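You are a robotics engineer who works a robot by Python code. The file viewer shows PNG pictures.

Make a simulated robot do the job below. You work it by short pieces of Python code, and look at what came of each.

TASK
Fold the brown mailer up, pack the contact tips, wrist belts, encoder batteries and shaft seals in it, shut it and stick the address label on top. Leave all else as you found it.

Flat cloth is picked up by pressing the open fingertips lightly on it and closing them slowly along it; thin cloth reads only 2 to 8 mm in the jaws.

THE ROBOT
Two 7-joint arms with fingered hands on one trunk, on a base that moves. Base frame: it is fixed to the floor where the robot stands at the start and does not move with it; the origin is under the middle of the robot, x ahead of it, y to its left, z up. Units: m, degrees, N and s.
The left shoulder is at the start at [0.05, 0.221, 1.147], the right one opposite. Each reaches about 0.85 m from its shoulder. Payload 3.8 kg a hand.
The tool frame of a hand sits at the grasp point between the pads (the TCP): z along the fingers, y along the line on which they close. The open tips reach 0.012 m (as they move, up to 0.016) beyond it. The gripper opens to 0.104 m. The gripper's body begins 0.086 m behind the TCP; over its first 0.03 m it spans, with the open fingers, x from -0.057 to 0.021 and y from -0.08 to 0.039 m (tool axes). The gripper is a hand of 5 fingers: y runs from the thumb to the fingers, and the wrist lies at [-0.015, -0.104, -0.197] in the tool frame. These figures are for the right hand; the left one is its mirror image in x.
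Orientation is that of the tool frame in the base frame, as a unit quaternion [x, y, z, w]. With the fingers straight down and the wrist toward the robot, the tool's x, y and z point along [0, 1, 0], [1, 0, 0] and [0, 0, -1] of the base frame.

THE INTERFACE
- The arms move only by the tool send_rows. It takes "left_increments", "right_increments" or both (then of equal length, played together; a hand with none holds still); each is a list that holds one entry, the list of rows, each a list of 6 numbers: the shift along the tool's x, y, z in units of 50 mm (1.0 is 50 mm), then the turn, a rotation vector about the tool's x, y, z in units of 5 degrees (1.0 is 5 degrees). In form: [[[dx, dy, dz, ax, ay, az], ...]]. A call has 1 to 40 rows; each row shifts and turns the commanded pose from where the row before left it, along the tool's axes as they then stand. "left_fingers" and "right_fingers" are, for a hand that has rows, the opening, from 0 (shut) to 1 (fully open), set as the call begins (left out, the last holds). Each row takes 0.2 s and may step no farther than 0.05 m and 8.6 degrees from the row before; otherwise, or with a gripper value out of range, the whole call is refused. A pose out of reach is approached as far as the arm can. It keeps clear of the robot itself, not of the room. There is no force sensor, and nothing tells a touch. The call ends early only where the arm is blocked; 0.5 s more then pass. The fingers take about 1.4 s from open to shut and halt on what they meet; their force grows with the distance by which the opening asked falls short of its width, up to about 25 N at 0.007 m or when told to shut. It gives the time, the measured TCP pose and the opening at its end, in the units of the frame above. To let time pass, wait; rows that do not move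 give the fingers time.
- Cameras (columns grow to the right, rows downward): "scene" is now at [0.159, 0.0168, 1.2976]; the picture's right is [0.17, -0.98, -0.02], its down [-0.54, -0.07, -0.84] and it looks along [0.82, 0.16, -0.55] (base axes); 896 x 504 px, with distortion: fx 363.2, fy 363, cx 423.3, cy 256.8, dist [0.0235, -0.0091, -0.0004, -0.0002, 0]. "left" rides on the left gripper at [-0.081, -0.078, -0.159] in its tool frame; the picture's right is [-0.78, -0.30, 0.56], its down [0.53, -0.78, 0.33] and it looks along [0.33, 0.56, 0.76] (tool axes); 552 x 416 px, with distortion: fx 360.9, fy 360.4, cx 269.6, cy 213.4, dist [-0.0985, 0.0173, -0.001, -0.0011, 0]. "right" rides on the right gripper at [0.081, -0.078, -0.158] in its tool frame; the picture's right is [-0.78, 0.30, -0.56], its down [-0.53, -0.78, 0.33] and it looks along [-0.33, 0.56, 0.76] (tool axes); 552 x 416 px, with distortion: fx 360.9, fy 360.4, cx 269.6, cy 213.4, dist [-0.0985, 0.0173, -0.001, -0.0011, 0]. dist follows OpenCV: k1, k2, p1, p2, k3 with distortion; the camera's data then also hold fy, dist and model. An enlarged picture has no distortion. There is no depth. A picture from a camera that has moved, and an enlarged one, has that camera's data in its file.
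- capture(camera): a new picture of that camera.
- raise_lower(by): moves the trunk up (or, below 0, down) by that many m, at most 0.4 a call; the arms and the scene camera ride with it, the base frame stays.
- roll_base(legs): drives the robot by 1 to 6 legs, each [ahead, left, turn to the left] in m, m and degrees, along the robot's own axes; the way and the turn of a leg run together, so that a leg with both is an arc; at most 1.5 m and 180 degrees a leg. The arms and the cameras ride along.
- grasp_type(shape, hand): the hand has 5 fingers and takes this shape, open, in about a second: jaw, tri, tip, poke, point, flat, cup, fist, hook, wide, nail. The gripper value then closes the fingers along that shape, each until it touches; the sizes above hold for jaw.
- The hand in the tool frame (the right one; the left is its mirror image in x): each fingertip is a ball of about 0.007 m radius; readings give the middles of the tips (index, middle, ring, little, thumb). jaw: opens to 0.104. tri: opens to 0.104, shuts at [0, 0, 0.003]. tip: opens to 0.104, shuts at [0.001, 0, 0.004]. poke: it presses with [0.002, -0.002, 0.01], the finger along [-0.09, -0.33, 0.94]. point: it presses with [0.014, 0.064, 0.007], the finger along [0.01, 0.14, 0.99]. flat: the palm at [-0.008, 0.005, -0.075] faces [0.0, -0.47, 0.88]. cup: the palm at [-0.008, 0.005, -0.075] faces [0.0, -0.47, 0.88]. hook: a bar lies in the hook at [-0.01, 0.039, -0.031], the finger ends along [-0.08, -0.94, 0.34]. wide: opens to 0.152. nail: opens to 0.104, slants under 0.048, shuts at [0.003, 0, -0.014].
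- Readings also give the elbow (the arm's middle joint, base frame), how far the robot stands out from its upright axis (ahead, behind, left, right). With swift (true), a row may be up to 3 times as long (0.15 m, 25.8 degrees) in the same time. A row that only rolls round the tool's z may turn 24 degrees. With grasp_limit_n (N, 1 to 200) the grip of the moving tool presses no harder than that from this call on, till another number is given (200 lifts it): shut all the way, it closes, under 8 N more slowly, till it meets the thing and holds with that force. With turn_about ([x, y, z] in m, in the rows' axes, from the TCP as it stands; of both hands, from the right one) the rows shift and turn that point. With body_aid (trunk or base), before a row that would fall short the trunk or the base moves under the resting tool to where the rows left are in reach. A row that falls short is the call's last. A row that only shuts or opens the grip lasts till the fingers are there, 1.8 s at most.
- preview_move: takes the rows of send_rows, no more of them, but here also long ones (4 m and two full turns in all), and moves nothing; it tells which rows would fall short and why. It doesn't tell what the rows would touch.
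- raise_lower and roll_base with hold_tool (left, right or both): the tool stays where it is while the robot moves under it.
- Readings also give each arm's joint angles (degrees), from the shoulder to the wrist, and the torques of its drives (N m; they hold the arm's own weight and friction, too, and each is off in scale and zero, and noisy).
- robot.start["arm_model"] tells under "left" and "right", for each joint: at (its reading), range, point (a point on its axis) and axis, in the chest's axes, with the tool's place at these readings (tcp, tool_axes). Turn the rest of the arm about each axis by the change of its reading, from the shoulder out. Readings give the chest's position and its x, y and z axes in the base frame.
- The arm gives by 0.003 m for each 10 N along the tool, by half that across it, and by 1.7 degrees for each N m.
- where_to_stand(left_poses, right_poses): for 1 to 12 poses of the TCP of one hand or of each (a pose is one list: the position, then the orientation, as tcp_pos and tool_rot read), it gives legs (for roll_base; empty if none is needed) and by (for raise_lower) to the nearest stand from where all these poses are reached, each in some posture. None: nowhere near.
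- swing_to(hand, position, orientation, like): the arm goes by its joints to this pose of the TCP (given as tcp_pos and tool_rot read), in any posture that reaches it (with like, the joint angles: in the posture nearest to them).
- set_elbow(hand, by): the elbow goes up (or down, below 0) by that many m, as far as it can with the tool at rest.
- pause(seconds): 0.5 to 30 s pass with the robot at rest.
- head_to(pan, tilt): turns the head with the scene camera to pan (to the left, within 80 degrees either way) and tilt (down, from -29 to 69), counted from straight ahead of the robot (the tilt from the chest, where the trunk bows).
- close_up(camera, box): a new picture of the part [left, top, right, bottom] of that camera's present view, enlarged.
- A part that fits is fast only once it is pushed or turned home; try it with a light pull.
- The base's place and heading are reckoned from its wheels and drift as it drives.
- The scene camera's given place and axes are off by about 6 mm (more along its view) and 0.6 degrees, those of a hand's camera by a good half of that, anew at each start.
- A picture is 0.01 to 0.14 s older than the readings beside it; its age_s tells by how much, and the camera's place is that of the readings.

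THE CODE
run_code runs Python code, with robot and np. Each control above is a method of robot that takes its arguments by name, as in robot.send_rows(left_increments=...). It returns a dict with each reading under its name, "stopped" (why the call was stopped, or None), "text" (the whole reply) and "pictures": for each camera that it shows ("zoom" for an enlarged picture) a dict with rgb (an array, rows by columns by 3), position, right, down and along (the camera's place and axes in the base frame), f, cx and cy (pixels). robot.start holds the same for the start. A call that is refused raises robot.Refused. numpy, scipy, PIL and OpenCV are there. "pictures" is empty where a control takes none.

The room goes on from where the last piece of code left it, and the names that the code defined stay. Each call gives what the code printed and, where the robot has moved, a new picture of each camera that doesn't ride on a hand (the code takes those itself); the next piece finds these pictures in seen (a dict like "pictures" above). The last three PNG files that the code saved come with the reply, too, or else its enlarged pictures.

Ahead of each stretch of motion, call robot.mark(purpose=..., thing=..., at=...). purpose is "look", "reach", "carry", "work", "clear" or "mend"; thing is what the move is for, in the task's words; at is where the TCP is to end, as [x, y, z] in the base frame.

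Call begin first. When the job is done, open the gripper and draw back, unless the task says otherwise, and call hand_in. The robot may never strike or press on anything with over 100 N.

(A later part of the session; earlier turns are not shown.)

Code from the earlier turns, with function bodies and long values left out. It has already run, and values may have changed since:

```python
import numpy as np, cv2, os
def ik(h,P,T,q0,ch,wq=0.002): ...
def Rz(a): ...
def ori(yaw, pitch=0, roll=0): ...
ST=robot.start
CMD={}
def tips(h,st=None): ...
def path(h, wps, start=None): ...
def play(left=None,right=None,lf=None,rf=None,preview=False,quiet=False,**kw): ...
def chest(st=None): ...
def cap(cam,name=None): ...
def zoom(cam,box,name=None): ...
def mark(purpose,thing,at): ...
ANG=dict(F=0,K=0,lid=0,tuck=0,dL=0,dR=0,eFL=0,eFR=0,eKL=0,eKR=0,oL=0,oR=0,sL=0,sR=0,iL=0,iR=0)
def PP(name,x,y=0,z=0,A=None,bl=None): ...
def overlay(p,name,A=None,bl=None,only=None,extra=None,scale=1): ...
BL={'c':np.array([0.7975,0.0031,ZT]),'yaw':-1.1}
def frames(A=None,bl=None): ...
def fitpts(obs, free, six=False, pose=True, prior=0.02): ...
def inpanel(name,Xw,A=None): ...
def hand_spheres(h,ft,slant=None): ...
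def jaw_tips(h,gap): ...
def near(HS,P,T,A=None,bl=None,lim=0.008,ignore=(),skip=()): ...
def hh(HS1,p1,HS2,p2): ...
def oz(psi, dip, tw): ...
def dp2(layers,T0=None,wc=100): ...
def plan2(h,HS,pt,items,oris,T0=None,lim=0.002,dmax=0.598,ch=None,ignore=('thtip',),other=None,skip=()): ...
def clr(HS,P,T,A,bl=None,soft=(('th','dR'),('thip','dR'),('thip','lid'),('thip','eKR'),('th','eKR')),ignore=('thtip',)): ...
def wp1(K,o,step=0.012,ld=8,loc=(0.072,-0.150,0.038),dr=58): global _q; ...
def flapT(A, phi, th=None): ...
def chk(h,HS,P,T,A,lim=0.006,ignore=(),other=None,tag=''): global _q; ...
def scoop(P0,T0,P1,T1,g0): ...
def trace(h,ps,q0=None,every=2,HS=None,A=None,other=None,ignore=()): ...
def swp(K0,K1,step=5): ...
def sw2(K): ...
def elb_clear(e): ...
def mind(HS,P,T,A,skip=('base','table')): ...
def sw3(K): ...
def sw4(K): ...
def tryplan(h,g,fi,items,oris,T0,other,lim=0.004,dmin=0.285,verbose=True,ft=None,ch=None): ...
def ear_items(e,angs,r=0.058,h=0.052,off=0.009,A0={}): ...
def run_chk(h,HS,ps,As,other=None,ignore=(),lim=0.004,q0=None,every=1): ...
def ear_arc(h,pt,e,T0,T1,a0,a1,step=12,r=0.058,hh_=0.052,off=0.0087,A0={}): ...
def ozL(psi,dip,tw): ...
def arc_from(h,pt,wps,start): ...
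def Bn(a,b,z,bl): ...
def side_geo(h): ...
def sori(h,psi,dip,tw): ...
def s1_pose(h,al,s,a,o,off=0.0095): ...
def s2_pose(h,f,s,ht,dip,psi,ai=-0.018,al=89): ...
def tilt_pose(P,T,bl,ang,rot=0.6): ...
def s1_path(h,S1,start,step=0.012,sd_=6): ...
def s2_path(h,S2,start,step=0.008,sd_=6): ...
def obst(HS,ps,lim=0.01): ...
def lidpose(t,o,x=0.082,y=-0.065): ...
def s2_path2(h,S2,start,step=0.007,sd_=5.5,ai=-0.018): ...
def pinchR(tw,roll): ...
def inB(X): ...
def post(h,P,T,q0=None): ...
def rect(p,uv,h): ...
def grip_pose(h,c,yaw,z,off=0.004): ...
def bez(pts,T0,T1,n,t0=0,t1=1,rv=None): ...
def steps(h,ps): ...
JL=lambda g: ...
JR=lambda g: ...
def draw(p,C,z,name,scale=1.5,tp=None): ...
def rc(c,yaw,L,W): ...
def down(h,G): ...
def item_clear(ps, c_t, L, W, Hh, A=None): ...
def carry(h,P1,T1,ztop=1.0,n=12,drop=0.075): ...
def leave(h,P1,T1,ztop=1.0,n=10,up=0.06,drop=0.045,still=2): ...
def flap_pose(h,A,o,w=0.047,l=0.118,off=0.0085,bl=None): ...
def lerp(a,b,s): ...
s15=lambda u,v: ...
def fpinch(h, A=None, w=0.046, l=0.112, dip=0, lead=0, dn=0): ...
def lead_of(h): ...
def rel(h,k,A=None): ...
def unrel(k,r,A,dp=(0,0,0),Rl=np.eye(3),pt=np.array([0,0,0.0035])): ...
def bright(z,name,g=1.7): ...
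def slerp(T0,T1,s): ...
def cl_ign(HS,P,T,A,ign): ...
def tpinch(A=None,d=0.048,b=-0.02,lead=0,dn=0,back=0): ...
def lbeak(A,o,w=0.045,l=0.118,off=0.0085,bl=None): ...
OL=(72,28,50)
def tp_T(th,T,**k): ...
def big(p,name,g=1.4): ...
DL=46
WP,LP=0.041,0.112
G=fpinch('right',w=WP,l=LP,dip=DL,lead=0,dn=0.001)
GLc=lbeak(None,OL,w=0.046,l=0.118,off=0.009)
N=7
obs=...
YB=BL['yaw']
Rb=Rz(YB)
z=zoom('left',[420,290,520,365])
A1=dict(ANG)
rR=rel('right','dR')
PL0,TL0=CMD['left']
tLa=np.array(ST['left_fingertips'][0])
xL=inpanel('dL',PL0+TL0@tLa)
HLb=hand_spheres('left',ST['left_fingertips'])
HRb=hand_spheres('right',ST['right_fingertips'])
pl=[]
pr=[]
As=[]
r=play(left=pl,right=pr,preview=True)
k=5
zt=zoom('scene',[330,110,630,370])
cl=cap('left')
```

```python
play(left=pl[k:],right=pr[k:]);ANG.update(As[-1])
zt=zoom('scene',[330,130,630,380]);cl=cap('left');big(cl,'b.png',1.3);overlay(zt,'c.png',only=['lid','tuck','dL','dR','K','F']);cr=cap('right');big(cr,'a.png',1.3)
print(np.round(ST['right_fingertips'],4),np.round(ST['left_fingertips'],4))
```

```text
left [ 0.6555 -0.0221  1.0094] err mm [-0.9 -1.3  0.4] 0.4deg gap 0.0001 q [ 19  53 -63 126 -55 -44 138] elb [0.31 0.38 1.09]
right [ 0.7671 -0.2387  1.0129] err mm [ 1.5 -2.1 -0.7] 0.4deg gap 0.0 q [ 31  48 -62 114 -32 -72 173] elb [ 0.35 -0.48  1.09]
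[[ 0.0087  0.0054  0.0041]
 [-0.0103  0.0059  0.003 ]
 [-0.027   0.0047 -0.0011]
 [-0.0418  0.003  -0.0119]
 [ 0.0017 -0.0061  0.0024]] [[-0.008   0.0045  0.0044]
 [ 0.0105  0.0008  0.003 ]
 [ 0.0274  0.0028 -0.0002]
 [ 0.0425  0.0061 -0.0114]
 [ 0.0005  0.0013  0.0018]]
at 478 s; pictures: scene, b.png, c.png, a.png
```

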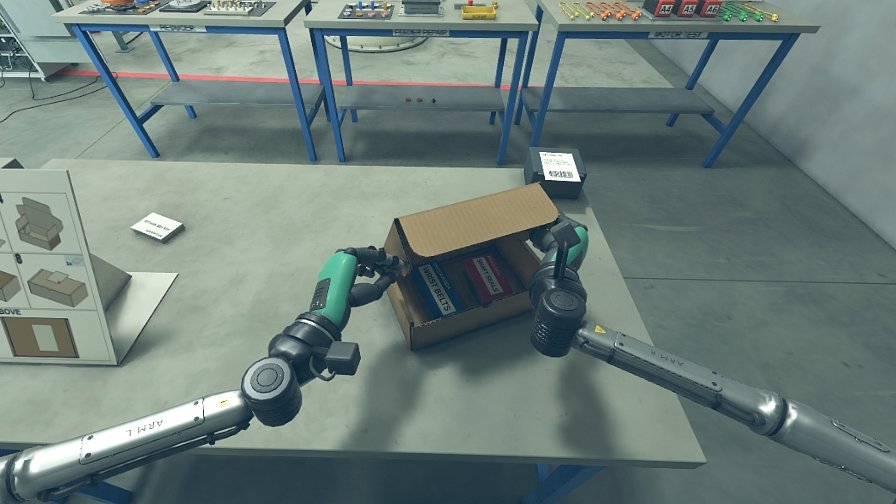

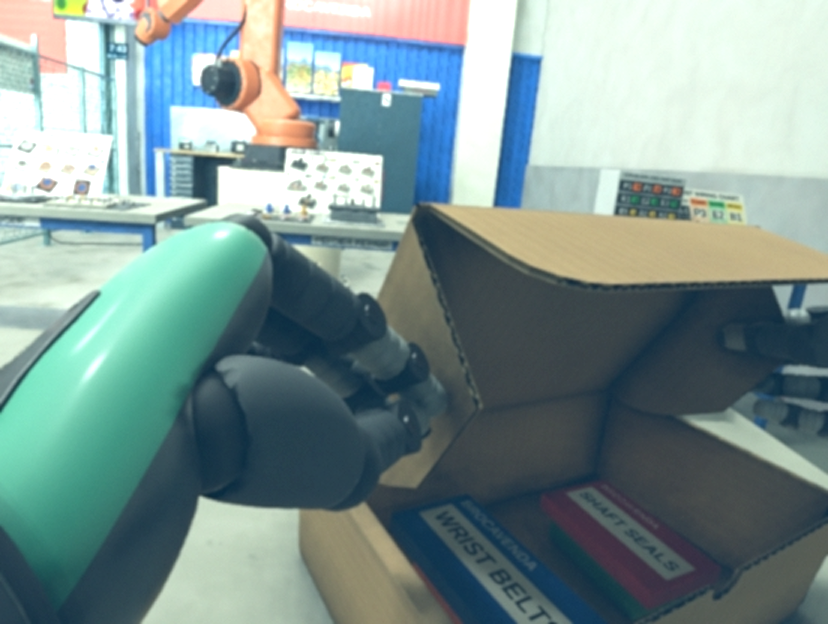

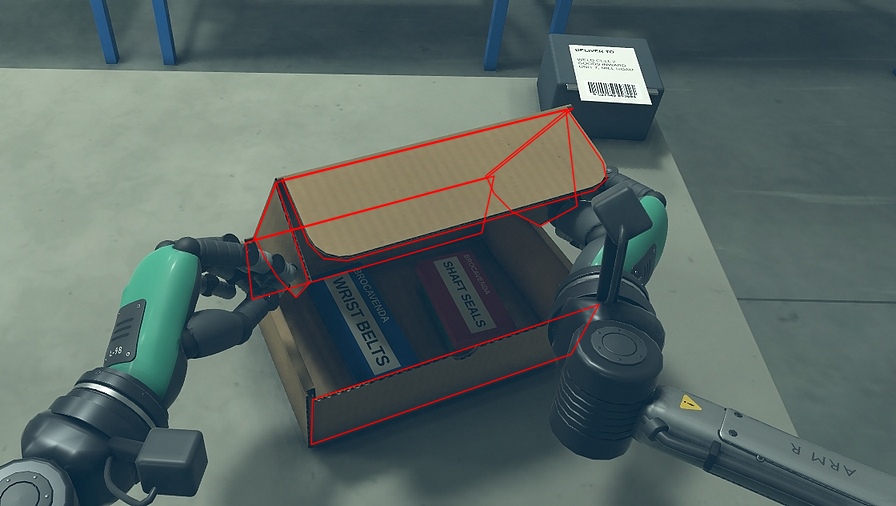

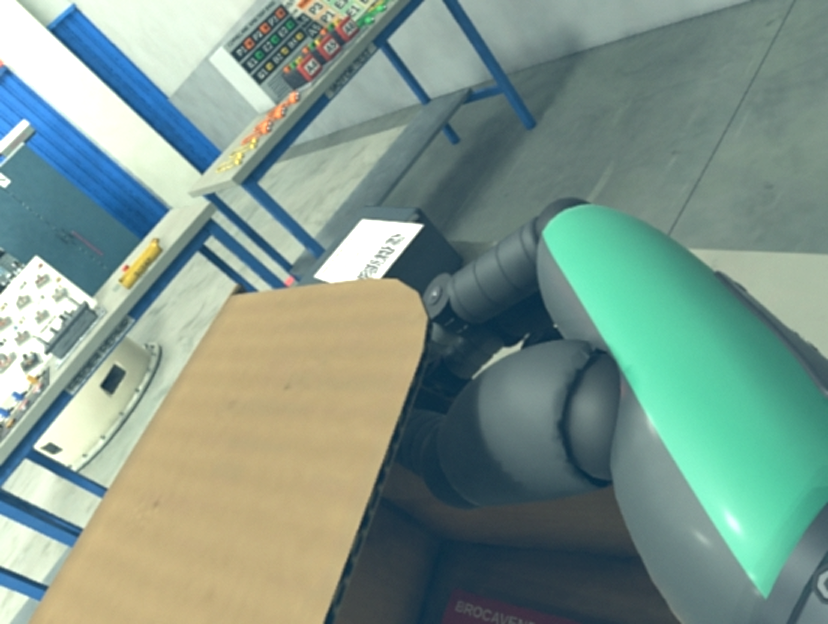

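```python
HLb=hand_spheres('left',ST['left_fingertips'])
def touch(HS,name,x,y,T,A=None,gap=0.0,names=None,ref=None,bl=None):
    # hand against the outer face of a panel: ref point over (x,y), nearest listed sphere at distance gap
    N,Q,R=HS;F=frames(A,bl)[name];n=-F[:3,2];idx=[i for i,k in enumerate(N) if k in names]
    ref=Q[idx].mean(0) if ref is None else ref
    X=F[:3,3]+x*F[:3,0]+y*F[:3,1];P=X-T@ref
    d=((P+Q[idx]@T.T-X)@n-R[idx]-0.0015).min()
    return P+(gap-d)*n,T
TIPS=('f0tip','f1tip','f2tip','thtip')
refL=np.array([-0.002,0.002,0.003])
q=np.array(ST['left_joint angles'],float)
for o in ((85,68,0),(90,72,-10)):
  for ph,l in ((32,0.08),(45,0.074),(62,0.068),(90,0.065)):
    A=dict(lid=ph,dL=90,dR=90);G=touch(HLb,'lid',l,0.015,Rb@ozL(*o),A,names=TIPS,ref=refL);q,e,_,pt=ik('left',*G,q,chest())
    print(o,ph,G[0].round(3),q.round(0),'%.3f'%e,pt[3].round(2),near(HLb,*G,A,lim=0.008))
GR=0.055;HRt=JR(GR);refT=jaw_tips('right',GR)[4]
q=np.array([60,45,-80,105,10,-40,70.])
for ph,th,p in ((33,72,40),(45,86,38),(58,101,35),(66,101,33),(71,99,32)):
    A=dict(lid=ph,dL=90,dR=90,tuck=th);G=touch(HRt,'tuck',0.044,0,Rb@ori(0,p),A,names=('thtip',),ref=refT);q,e,_,pt=ik('right',*G,q,chest())
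    GLl=touch(HLb,'lid',0.07,0.015,Rb@ozL(85,68,0),A,names=TIPS,ref=refL)
    tip=inB(PP('tuck',0.073,0,-0.0015,A));ft=inB(PP('F',0.0785,0,0.0015,A))
    print(ph,th,G[0].round(3),q.round(0),'%.3f'%e,near(HRt,*G,A,lim=0.012),hh(HRt,G,HLb,GLl),'tip-wall',(tip-ft).round(4))
```

```text
(85, 68, 0) 32 [ 0.777 -0.092  1.018] [ 75.  35. -85.  86. -82.  27. 155.] 0.000 [0.49 0.3  1.2 ] {'f0-lid': 7, 'f0tip-lid': 0, 'thtip-lid': 7, 'thip-lid': 7}
(85, 68, 0) 45 [ 0.766 -0.097  1.005] [ 74.  35. -87.  88. -85.  25. 158.] 0.000 [0.48 0.3  1.2 ] {'f0tip-lid': 0, 'thtip-lid': 6, 'thip-lid': 7}
(85, 68, 0) 62 [ 0.756 -0.101  0.985] [ 73.  35. -89.  89. -88.  22. 160.] 0.000 [0.48 0.3  1.19] {'f0tip-lid': 0, 'thtip-lid': 4, 'thip-lid': 7}
(85, 68, 0) 90 [ 0.746 -0.105  0.952] [ 70.  34. -90.  88. -90.  19. 160.] 0.000 [0.48 0.3  1.18] {'f0tip-lid': 0, 'f1tip-lid': 0, 'f2tip-lid': 4, 'thtip-lid': 0, 'thip-lid': 6}
(90, 72, -10) 32 [ 0.779 -0.092  1.019] [ 73.  29. -77.  75. -71.  44. 130.] 0.000 [0.5  0.27 1.19] {'f0-lid': 5, 'f0tip-lid': 0, 'thtip-lid': 8}
(90, 72, -10) 45 [ 0.767 -0.097  1.006] [ 71.  29. -78.  77. -72.  42. 131.] 0.000 [0.49 0.28 1.19] {'f0tip-lid': 0, 'thtip-lid': 7}
(90, 72, -10) 62 [ 0.757 -0.102  0.986] [ 70.  30. -79.  79. -74.  40. 131.] 0.000 [0.49 0.28 1.18] {'f0tip-lid': 0, 'thtip-lid': 5}
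(90, 72, -10) 90 [ 0.747 -0.106  0.953] [ 66.  29. -80.  79. -74.  37. 130.] 0.000 [0.48 0.28 1.16] {'f0tip-lid': 0, 'f1tip-lid': 1, 'f2tip-lid': 6, 'thtip-lid': 1, 'thip-lid': 8}
33 72 [ 0.71  -0.14   1.101] [ 58.  62. -73. 133.  -2. -47.  77.] 0.000 {'thtip-tuck': 0, 'thip-tuck': 9} ('f0tip', 'palm', 36) tip-wall [1.340e-02 1.000e-04 1.214e-01]
45 86 [ 0.691 -0.147  1.059] [ 53.  64. -75. 134.  -9. -46.  80.] 0.000 {'thtip-tuck': 0} ('f0', 'palm', 35) tip-wall [0.0017 0.0001 0.0705]
58 101 [ 0.685 -0.15   1.013] [ 49.  63. -78. 130. -13. -45.  82.] 0.000 {'f0tip-lid': 10, 'f1tip-lid': 10, 'thtip-tuck': 0} ('f0', 'f0', 27) tip-wall [0.0072 0.     0.0206]
66 101 [ 0.681 -0.152  0.989] [ 48.  62. -79. 129. -14. -44.  83.] 0.000 {'f0tip-lid': 5, 'f1tip-lid': 5, 'f2tip-lid': 8, 'thtip-tuck': 0} ('f0', 'f0', 25) tip-wall [ 0.0061 -0.     -0.0028]
71 99 [ 0.678 -0.153  0.974] [ 47.  62. -79. 127. -15. -44.  83.] 0.000 {'thtip-F': 4, 'f0tip-lid': 0, 'f1tip-lid': 0, 'f2tip-lid': 4, 'f3tip-lid': 12, 'thtip-tuck': 0} ('f0', 'f0', 25) tip-wall [ 0.0047 -0.     -0.0169]
at 478 s; pictures: none, as the robot has not moved
```

```python
TLl=Rb@ozL(88,70,-5)
A1={**ANG,'dL':90}
G=touch(HLb,'lid',0.078,0.025,TLl,A1,names=TIPS,ref=refL,gap=0.001);nl=-frames()['lid'][:3,2]
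P0,T0=CMD['left']
pl=path('left',[(P0+Rb@[0.0,0.016,0.002],T0,0.009)])
a=pl[-1][0];b=G[0]+0.016*nl
pl+=bez([a,a+Rb@[0.04,0.035,0.015],b+Rb@[0.045,0.14,0.03],b],T0,TLl,12,0,0.9)
pl+=path('left',[(G[0],G[1],0.006)],start=pl[-1])
print(steps('left',pl));run_chk('left',HLb,pl,[A1]*len(pl),lim=0.008,other=(HRb,CMD['right']))
play(left=pl,preview=True);
```

```text
(np.float64(0.034), np.float64(7.4))
0 [ 0.653 -0.013  1.01 ] [ 18.  54. -62. 126. -56. -44. 140.] e 0.000 elb [0.31 0.38 1.09] {'f0tip-dL': 4} ('thip', 'wrist', 173) card 0.321
15 [ 0.78  -0.081  1.021] [ 81.  34. -91.  80. -62.  32. 134.] e 0.000 elb [0.49 0.3  1.22] {'f0tip-lid': 6} ('f0', 'thip', 115) card 0.264
16 [ 0.776 -0.082  1.018] [ 81.  34. -92.  81. -62.  31. 134.] e 0.000 elb [0.49 0.3  1.22] {'f0-lid': 7, 'f0tip-lid': 1} ('f0', 'thip', 113) card 0.264
every row is in reach
left fingertips at the last pose, as now bent (base frame): [[0.833, -0.172, 1.015], [0.818, -0.183, 1.016], [0.803, -0.189, 1.02], [0.789, -0.196, 1.032], [0.828, -0.179, 1.017]]
at 478 s; pictures: scene
```

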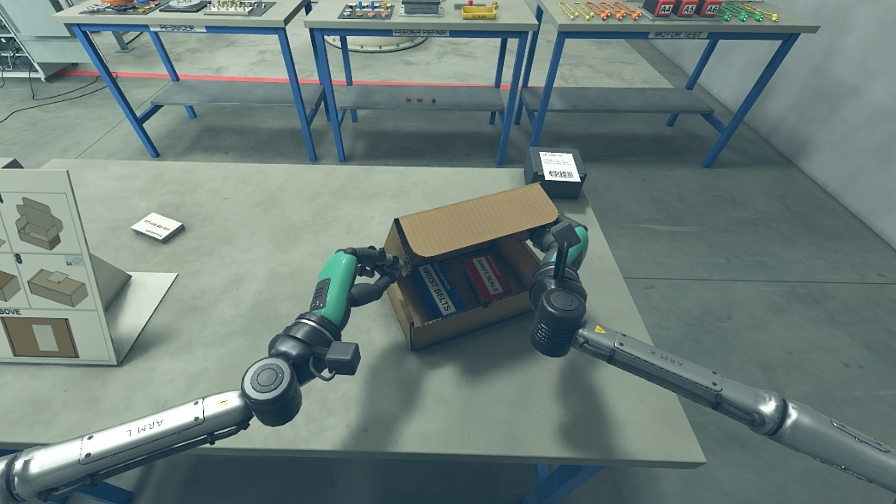

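```python
mark('reach','brown mailer',G[0])
play(left=pl[:-3])
zt=zoom('scene',[350,140,610,370]);bright(zt,'a.png',1.3);cl=cap('left');big(cl,'b.png',1.2);overlay(zt,'c.png',A=A1,only=['lid','tuck','dL','dR','K','F','sL'])
```

```text
left [ 0.7887 -0.0789  1.0267] err mm [-0.1 -1.8  0.4] 0.3deg gap 0.0001 q [ 85  33 -96  78 -54  31 129] elb [0.5  0.29 1.24]
at 481 s; pictures: scene, a.png, b.png, c.png
```

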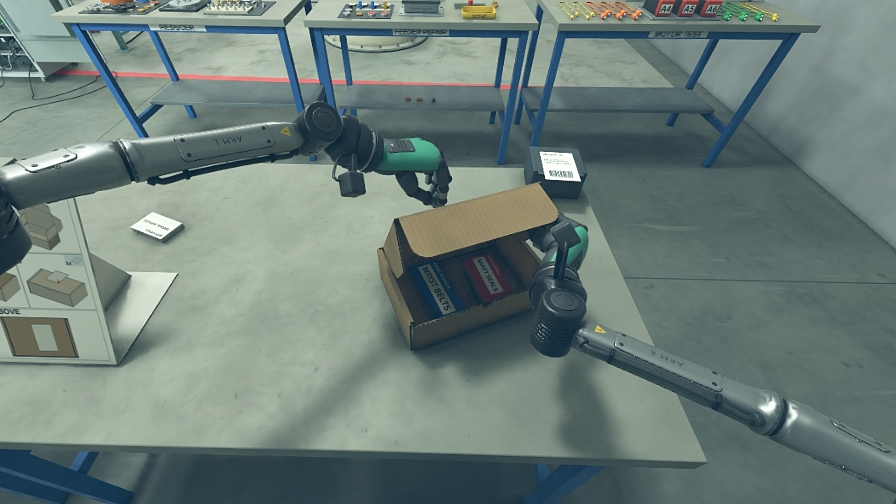

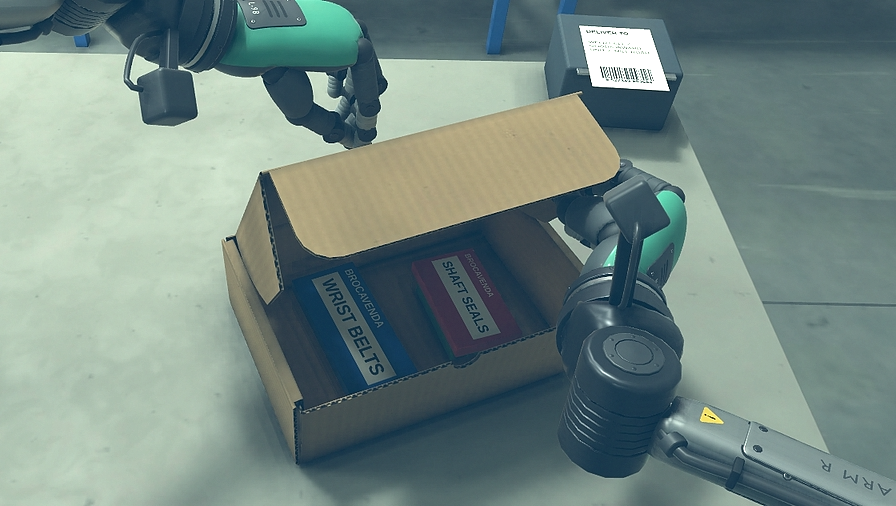

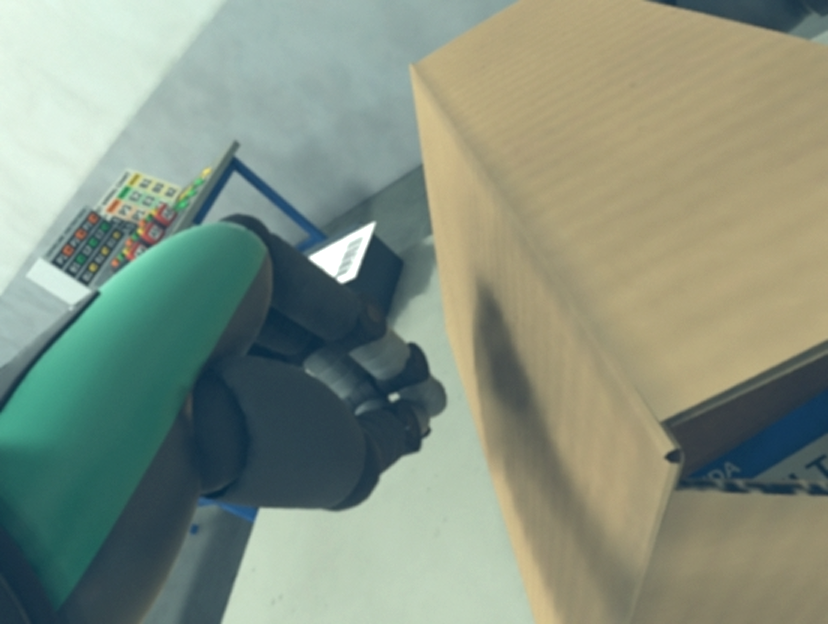

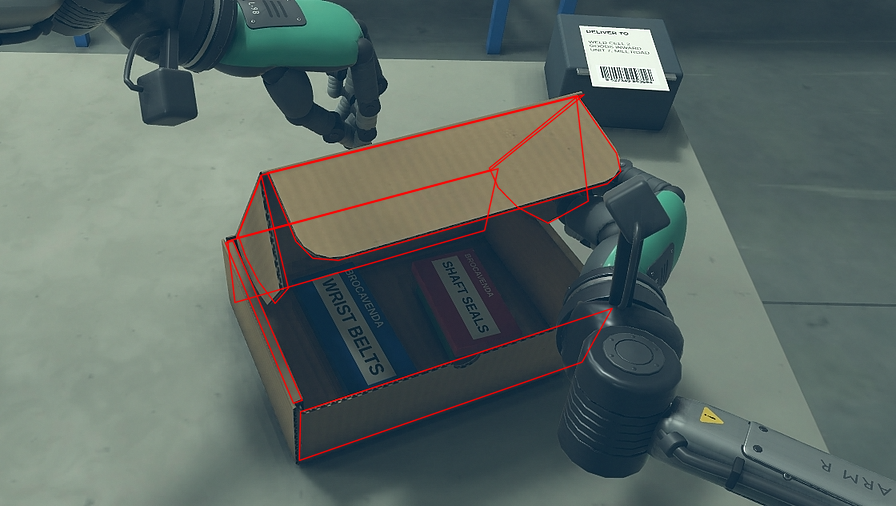

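```python
ANG['dL']=90;A1=dict(ANG);rR=rel('right','dR')
pl_a=pl[-3:];pr_a=[CMD['right']]*3;As=[A1]*3
for ph,l in ((34.5,0.077),(37,0.076),(39,0.075)):
    A=dict(lid=ph,dR=A1['dR']-0.5);As.append(A);pl_a.append(touch(HLb,'lid',l,0.025,TLl,A,names=TIPS,ref=refL,gap=0.0));pr_a.append(unrel('dR',rR,A))
A39=dict(lid=39,dL=90,dR=90)
q=run_chk('right',HRb,pr_a,As,ignore=('f0tip','f1tip','f2tip','f3tip','thtip','f0','f1'),lim=0.012)
P,T=pr_a[-1]
TRt=Rb@ori(0,40);Gt=touch(HRt,'tuck',0.044,-0.002,TRt,A39,names=('thtip',),ref=refT,gap=0.012)
pr_b=[(P,T)]*2+path('right',[(P-0.048*T[:,2]+[0,0,0.004],T,0.016)],start=(P,T))
a=pr_b[-1][0]
pr_b+=bez([a,a+Rb@[-0.03,-0.07,0.02],Gt[0]+Rb@[-0.03,-0.16,0.07],Gt[0]],T,TRt,16,0.05,0.92)
print(steps('right',pr_a+pr_b));run_chk('right',HRt,pr_b,[A39]*len(pr_b),lim=0.011,q0=q,other=(HLb,pl_a[-1]));trace('right',pr_b,q0=q,every=3)
play(left=pl_a,right=pr_a+pr_b,preview=True);
```

```text
0 [ 0.766 -0.237  1.014] [ 30.  48. -62. 114. -33. -72. 172.] e 0.000 elb [ 0.35 -0.48  1.09] {'f2-dR': 5}  
1 [ 0.766 -0.237  1.014] [ 30.  48. -62. 114. -33. -72. 172.] e 0.000 elb [ 0.35 -0.48  1.09] {'f2-dR': 5}  
2 [ 0.766 -0.237  1.014] [ 30.  48. -61. 114. -33. -72. 172.] e 0.000 elb [ 0.35 -0.48  1.09] {'f2-dR': 5}  
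3 [ 0.763 -0.238  1.009] [ 22.  45. -54. 113. -40. -67. 172.] e 0.000 elb [ 0.33 -0.47  1.07] {'f2-dR': 5}  
4 [ 0.76  -0.239  1.005] [ 15.  41. -47. 112. -47. -63. 172.] e 0.000 elb [ 0.31 -0.46  1.05] {'f2-dR': 5}  
5 [ 0.758 -0.24   1.001] [  9.  37. -41. 111. -52. -58. 172.] e 0.000 elb [ 0.29 -0.44  1.03] {'f2-dR': 5, 'f3-oR': 10, 'f3-sR': 10, 'f3-iR': 10}  
(np.float64(0.031), np.float64(6.9))
9 [ 0.716 -0.296  1.043] [ -3.  61. -30. 125. -49. -50. 164.] e 0.000 elb [ 0.25 -0.53  1.11] {'thtip-tuck': 7} ('thtip', 'f0', 163) 
10 [ 0.716 -0.299  1.054] [ -2.  66. -30. 126. -47. -48. 161.] e 0.000 elb [ 0.25 -0.54  1.14] {'thtip-tuck': 4} ('thtip', 'f0', 167) 
11 [ 0.717 -0.299  1.066] [ -1.  70. -29. 128. -45. -46. 157.] e 0.000 elb [ 0.26 -0.55  1.16] {'thtip-tuck': 6} ('thtip', 'f0', 170) 
12 [ 0.717 -0.297  1.078] [  1.  74. -29. 129. -43. -43. 153.] e 0.000 elb [ 0.26 -0.56  1.18] {'thtip-tuck': 10} ('thtip', 'f0', 171) 
21 [ 0.695 -0.148  1.099] [ 38.  61. -53. 136.   0. -47.  66.] e 0.000 elb [ 0.35 -0.53  1.15] {} ('f0tip', 'palm', 44) 
2 [ 0.747 -0.245  1.004] [  7.  38. -40. 113. -53. -59. 172.] e 0.000 elb [ 0.28 -0.45  1.03]   
5 [ 0.714 -0.259  1.011] [ -2.  42. -35. 120. -54. -59. 172.] e 0.000 elb [ 0.25 -0.46  1.04]   
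8 [ 0.715 -0.291  1.032] [ -3.  55. -31. 124. -50. -53. 167.] e 0.000 elb [ 0.25 -0.51  1.09]   
11 [ 0.717 -0.299  1.066] [ -1.  70. -29. 128. -45. -46. 157.] e 0.000 elb [ 0.26 -0.55  1.16]   
14 [ 0.716 -0.284  1.099] [  6.  80. -30. 131. -35. -38. 139.] e 0.000 elb [ 0.27 -0.57  1.21]   
17 [ 0.712 -0.243  1.117] [ 21.  79. -37. 135. -13. -34. 103.] e 0.000 elb [ 0.29 -0.56  1.21]   
20 [ 0.7   -0.177  1.11 ] [ 38.  67. -50. 136.   4. -42.  67.] e 0.000 elb [ 0.33 -0.54  1.18]   
21 [ 0.695 -0.148  1.099] [ 38.  61. -53. 136.   0. -47.  66.] e 0.000 elb [ 0.35 -0.53  1.15]   
every row is in reach
left fingertips at the last pose, as now bent (base frame): [[0.84, -0.168, 1.008], [0.825, -0.18, 1.008], [0.81, -0.185, 1.012], [0.796, -0.193, 1.025], [0.835, -0.176, 1.011]]
right fingertips at the last pose, as now bent (base frame): [[0.898, -0.117, 1.099], [0.891, -0.102, 1.1], [0.886, -0.085, 1.102], [0.887, -0.068, 1.109], [0.904, -0.107, 1.092]]
at 481 s; pictures: scene
```

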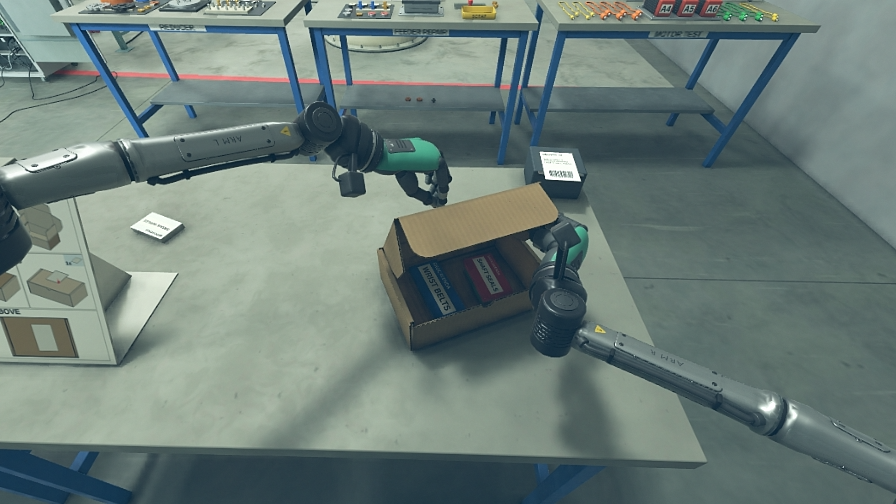

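```python
pr_b=pr_b[:6];a=pr_b[-1][0]
pr_b+=bez([a,a+Rb@[-0.045,-0.08,0.02],Gt[0]+Rb@[-0.045,-0.17,0.07],Gt[0]],T,TRt,16,0.05,0.92)
run_chk('right',HRt,pr_b,[A39]*len(pr_b),lim=0.011,q0=q,other=(HLb,pl_a[-1]))
mark('work','brown mailer',pl_a[-1][0])
play(left=pl_a,right=pr_a)
mark('clear','brown mailer',pr_b[5][0])
play(right=pr_b[:8],rf=GR/0.104);ANG.update(A39)
zt=zoom('scene',[350,140,610,370]);overlay(zt,'c.png',only=['lid','tuck','dL','dR','K','F','sL']);cr=cap('right');big(cr,'b.png',1.3)
print(np.round(ST['left_fingertips'],4))
```

```text
21 [ 0.695 -0.148  1.099] [ 35.  60. -50. 136.   1. -47.  64.] e 0.000 elb [ 0.34 -0.52  1.14] {} ('f0tip', 'palm', 44) 
left [ 0.7682 -0.0866  1.011 ] err mm [-0.6 -1.2  0.5] 0.3deg gap 0.0001 q [ 85  34 -99  83 -56  26 132] elb [0.5  0.3  1.24]
right [ 0.7584 -0.241   0.9999] err mm [ 0.2 -0.9 -1.3] 0.3deg gap 0.0 q [ 10  38 -42 111 -51 -59 172] elb [ 0.29 -0.45  1.04]
right [ 0.7132 -0.2885  1.0212] err mm [ 1.8 -0.9 -2.1] 0.6deg gap 0.0546 q [ -6  49 -29 123 -52 -53 170] elb [ 0.24 -0.49  1.07]
[[-0.008   0.0045  0.0044]
 [ 0.0105  0.0008  0.003 ]
 [ 0.0274  0.0028 -0.0002]
 [ 0.0425  0.0061 -0.0114]
 [ 0.0001  0.0013 -0.0001]]
at 486 s; pictures: scene, c.png, b.png
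```

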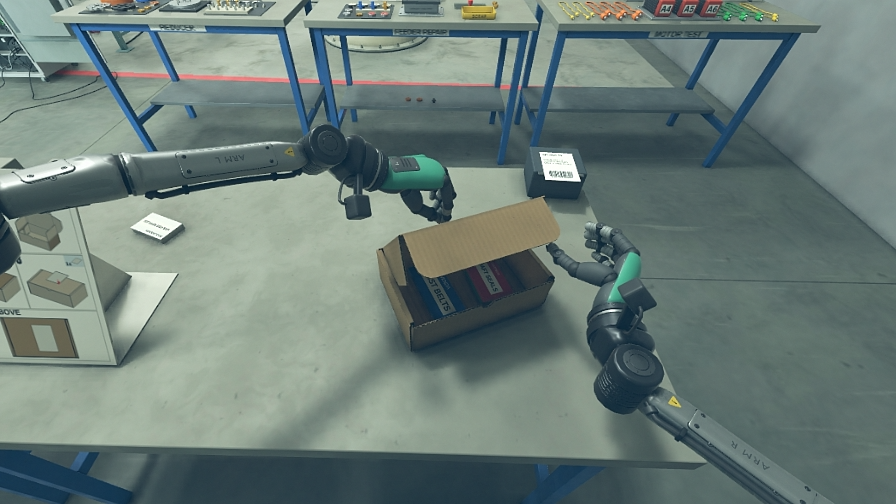

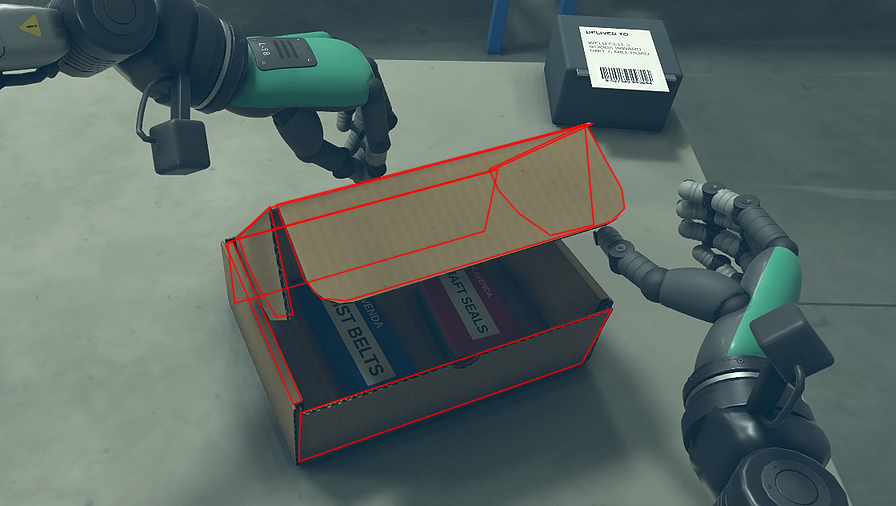

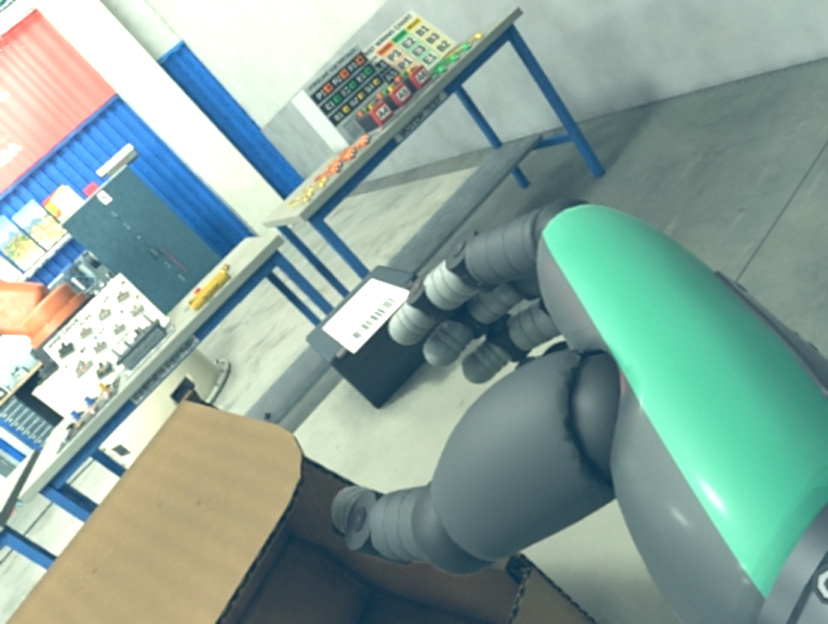

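```python
zr=zoom('right',[150,260,400,416]);bright(zr,'a.png',1.5)
mark('reach','brown mailer',Gt[0])
play(right=pr_b[8:])
zt=zoom('scene',[350,140,610,370]);overlay(zt,'c.png',only=['lid','tuck','dL','dR','K','F','sL']);cr=cap('right');overlay(cr,'b.png',scale=1.5,extra=tips('right'),only=['lid','tuck','F','sL'])
print(np.round(ST['right_fingertips'],4),inpanel('tuck',tips('right')[4]))
```

```text
right [ 0.6946 -0.1492  1.099 ] err mm [ 0.1 -1.   0.2] 0.5deg gap 0.0546 q [ 31  58 -46 136   2 -47  61] elb [ 0.34 -0.52  1.13]
[[ 0.006   0.0342  0.0048]
 [-0.0111  0.0347  0.004 ]
 [-0.0278  0.0345 -0.0001]
 [-0.0422  0.0372 -0.0129]
 [ 0.0002 -0.0363  0.0032]] [ 0.04548517 -0.0025509  -0.02132787]
at 490 s; pictures: scene, a.png, c.png, b.png
```

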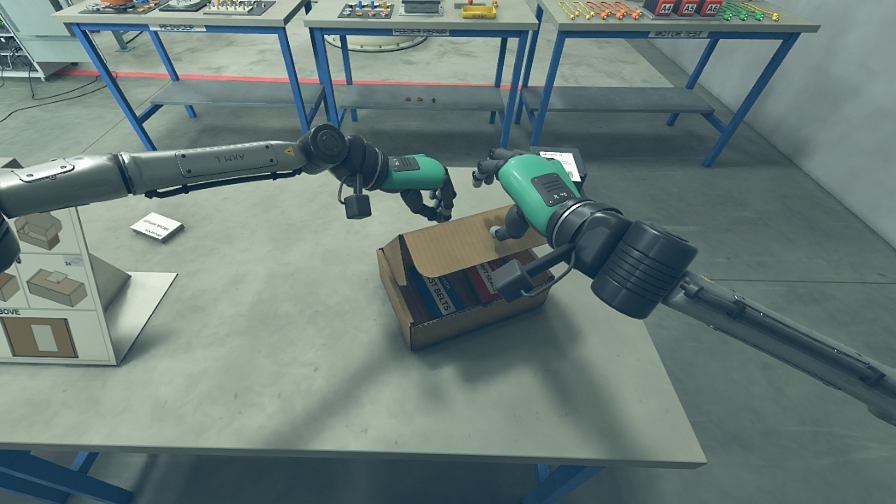

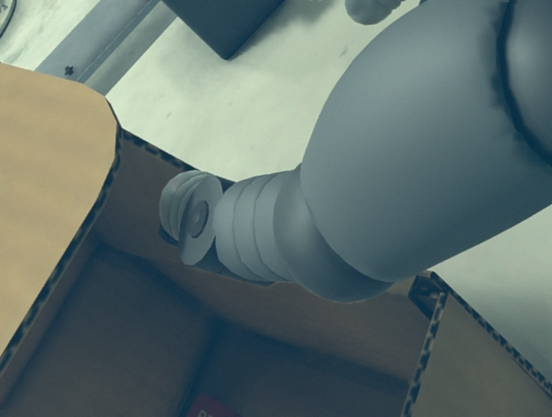

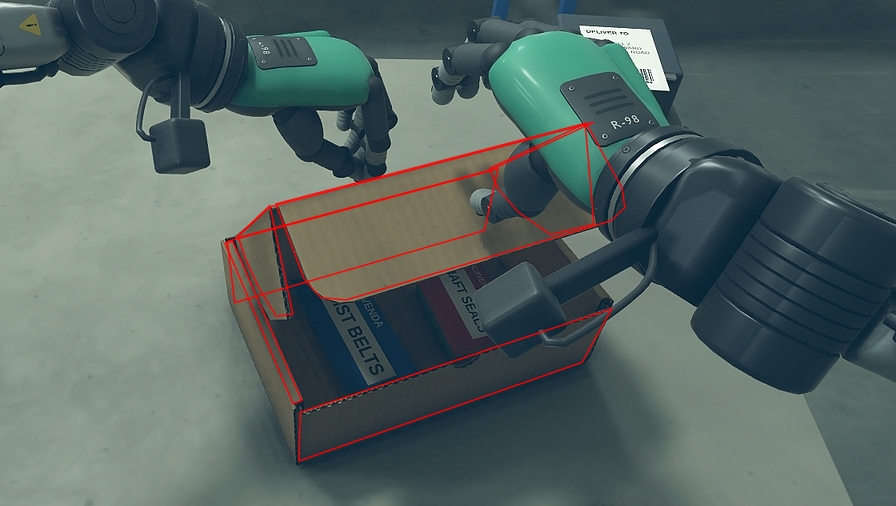

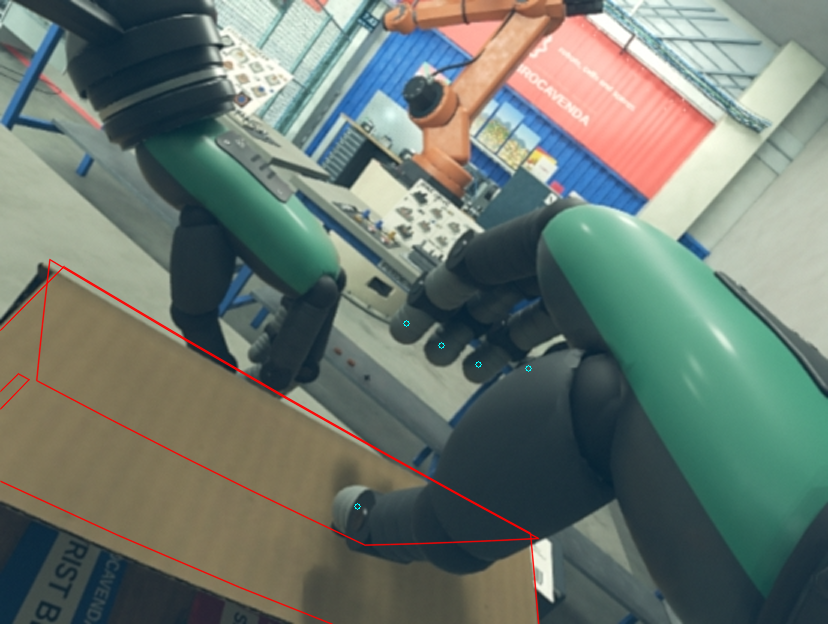

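```python
def both(ph,th,d,l,p,gl,gr):
    A=dict(lid=ph,tuck=th)
    return touch(HLb,'lid',l,0.025,TLl,A,names=TIPS,ref=refL,gap=gl),touch(HRt,'tuck',d,-0.001,Rb@ori(0,p),A,names=('thtip',),ref=refT,gap=gr),A
seq=[both(39,70.7,0.049,0.075,40,0,0.005),both(39,70.7,0.049,0.075,40,0,0)]
N=11
for i in range(1,N+1):
    s=i/N;seq.append(both(39+19*s,70.7+30.3*s,0.049-0.006*s,0.075-0.008*s,40-3*s,-0.0015*min(1,3*s),-0.002*s))
pl=[x[0] for x in seq];pr=[x[1] for x in seq];As=[x[2] for x in seq]
print(steps('left',pl),steps('right',pr),min(hh(HLb,a,HRt,b)[2] for a,b in zip(pl,pr)))
run_chk('right',HRt,pr,As,ignore=('thtip',),lim=0.006)
mark('work','brown mailer',pr[-1][0])
play(left=pl,right=pr);ANG.update(As[-1])
print(np.round(ST['right_fingertips'],4),np.round(ST['left_fingertips'],4))
zt=zoom('scene',[360,190,590,370]);overlay(zt,'c.png',only=['lid','tuck','dL','K','F','sL']);bright(zt,'a.png',1.3);cr=cap('right');cl=cap('left');overlay(cr,'b.png',scale=1.5,extra=tips('right'),only=['lid','tuck','F','sL'])
```

```text
(np.float64(0.003), np.float64(0.0)) (np.float64(0.009), np.float64(0.3)) 29
12 [ 0.687 -0.15   1.014] [ 22.  56. -49. 130. -11. -41.  65.] e 0.000 elb [ 0.32 -0.51  1.11] {}  
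left [ 0.7552 -0.0935  0.9895] err mm [-0.2 -2.6  1.3] 0.3deg gap 0.0001 q [  83   34 -100   85  -57   23  132] elb [0.5  0.3  1.23]
right [ 0.6863 -0.1529  1.0151] err mm [-0.3 -2.5  1. ] 0.4deg gap 0.0551 q [ 22  57 -49 130 -11 -41  66] elb [ 0.32 -0.52  1.11]
[[ 0.006   0.0342  0.0048]
 [-0.0111  0.0347  0.004 ]
 [-0.0278  0.0345 -0.0001]
 [-0.0422  0.0372 -0.0129]
 [ 0.     -0.0358  0.0022]] [[-0.008   0.0045  0.0044]
 [ 0.0114  0.0025  0.0025]
 [ 0.0274  0.0028 -0.0002]
 [ 0.0425  0.0061 -0.0114]
 [ 0.0001  0.0013 -0.0001]]
at 493 s; pictures: scene, c.png, a.png, b.png
```

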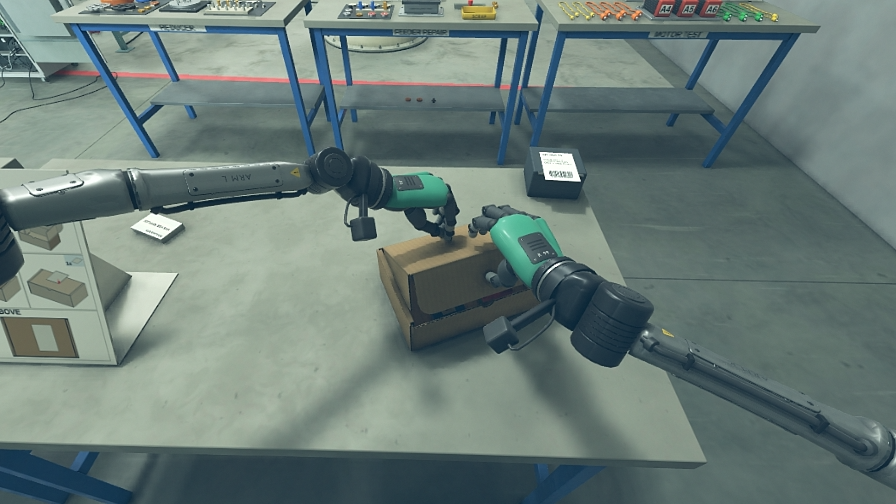

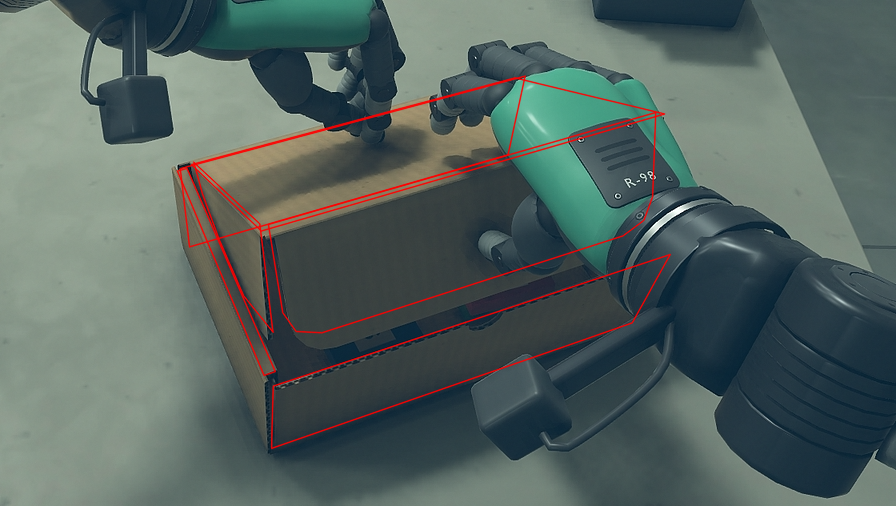

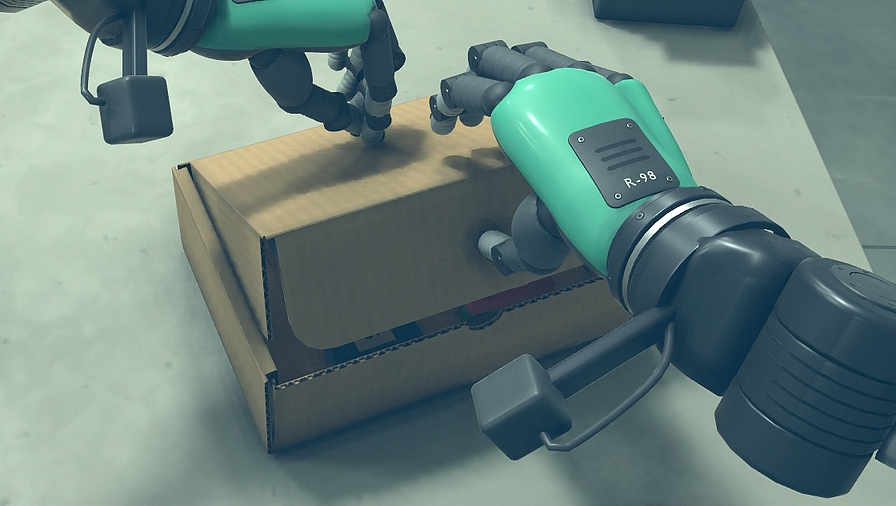

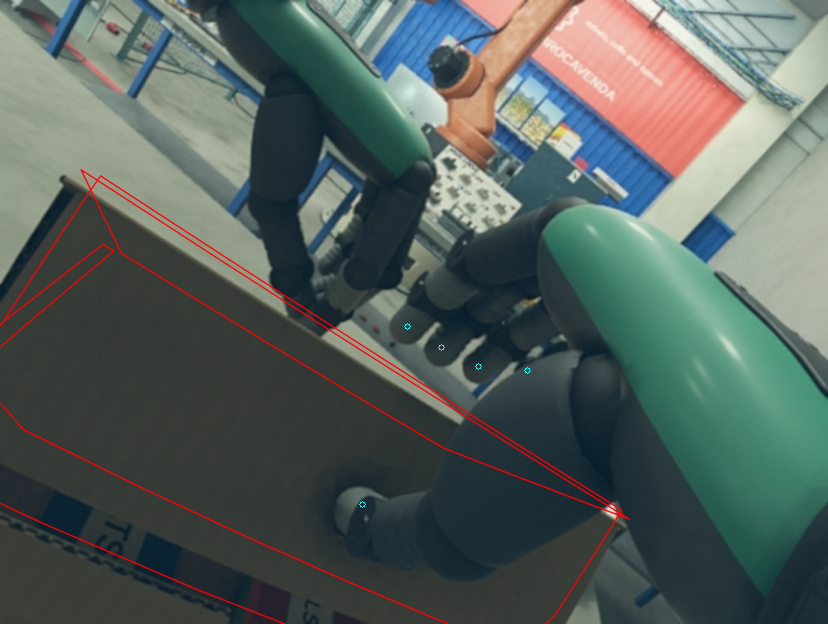

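```python
z1=zoom('scene',[385,255,475,345]);bright(z1,'a.png',1.6)
z2=zoom('right',[0,250,220,416]);bright(z2,'b.png',1.8)
z3=zoom('left',[330,150,552,416]);bright(z3,'c.png',1.2)
```

```text
at 493 s; pictures: a.png, b.png, c.png
```

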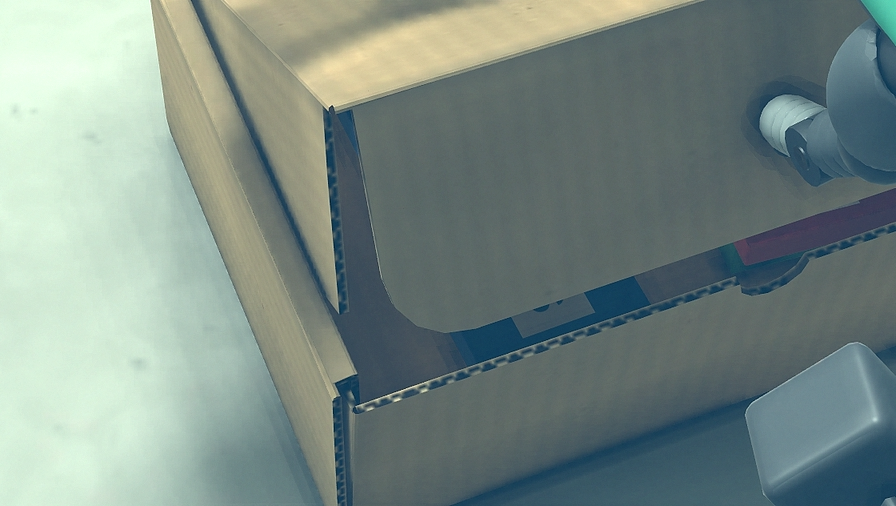

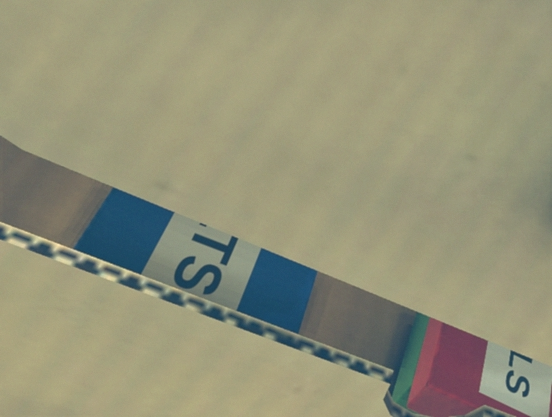

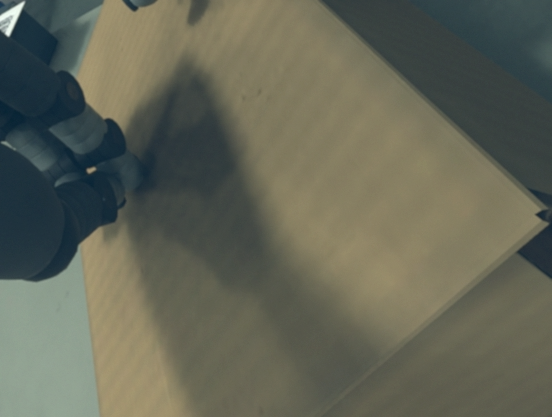

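```python
obs=[(z1,'F',0.0785,-0.1257,(356,410),0),(z1,'F',0.0785,-0.0113,(738,284),0),(z1,'F',0.0785,0.0113,(808,257),0),(z1,'lid',0.164,0.118,(331,107),-0.001),(z1,'dL',0.07,-0.132,(343,312),0),
(z1,'tuck',0.073,0.094,(447,332),-0.0015),(z1,'tuck',0.053,0.1135,(384,282),-0.0015),(z1,'base',0.0855,0.1295,(171,136),-0.0015),(zt,'base',-0.0855,0.1295,(270,452),-0.0015),(zt,'K',0.0795,0.1257,(178,166),0),
(z2,'tuck',0.073,0.094,(22,150),-0.0015),(z2,'F',0.0785,-0.0113,(392,378),0),(cr,'lid',0.164,0.118,s15(63,177),-0.001)]
fitpts(obs,['F','K','lid','dL','tuck']);YB=BL['yaw'];Rb=Rz(YB)
for dphi in (0,3,5,7):
    A=dict(lid=ANG['lid']+dphi);print(dphi,(inB(PP('tuck',0.073,0,-0.0015,A))-inB(PP('F',0.0785,0,0.0015,A))).round(4))
print(inpanel('tuck',tips('right')[4]).round(4),[inpanel('lid',x).round(4) for x in tips('left')[[0,4]]],inpanel('lid',tips('right')[0]).round(4))
overlay(z1,'a.png',only=['lid','tuck','dL','F','sL']);overlay(z2,'b.png',only=['tuck','F'])
```

```text
c [ 0.7314 -0.1312  0.86  ] ypr [22.7  0.  -0. ] {'F': 86.4, 'K': 88.1, 'lid': 62.1, 'dL': 89.3, 'tuck': 95.1} res [ 3.9  0.4  3.3  1.7  0.2 16.2  9.   1.7  7.   0.6 12.6  7.7  7.8]
0 [0.001  0.     0.0173]
3 [0.0004 0.     0.0082]
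5 [0.0003 0.     0.0021]
7 [ 0.0004 -0.     -0.004 ]
[ 0.0375 -0.0024 -0.0073] [array([ 0.0736,  0.0202, -0.01  ]), array([ 0.0681,  0.0243, -0.017 ])] [ 0.1376  0.003  -0.0252]
at 493 s; pictures: a.png, b.png
```

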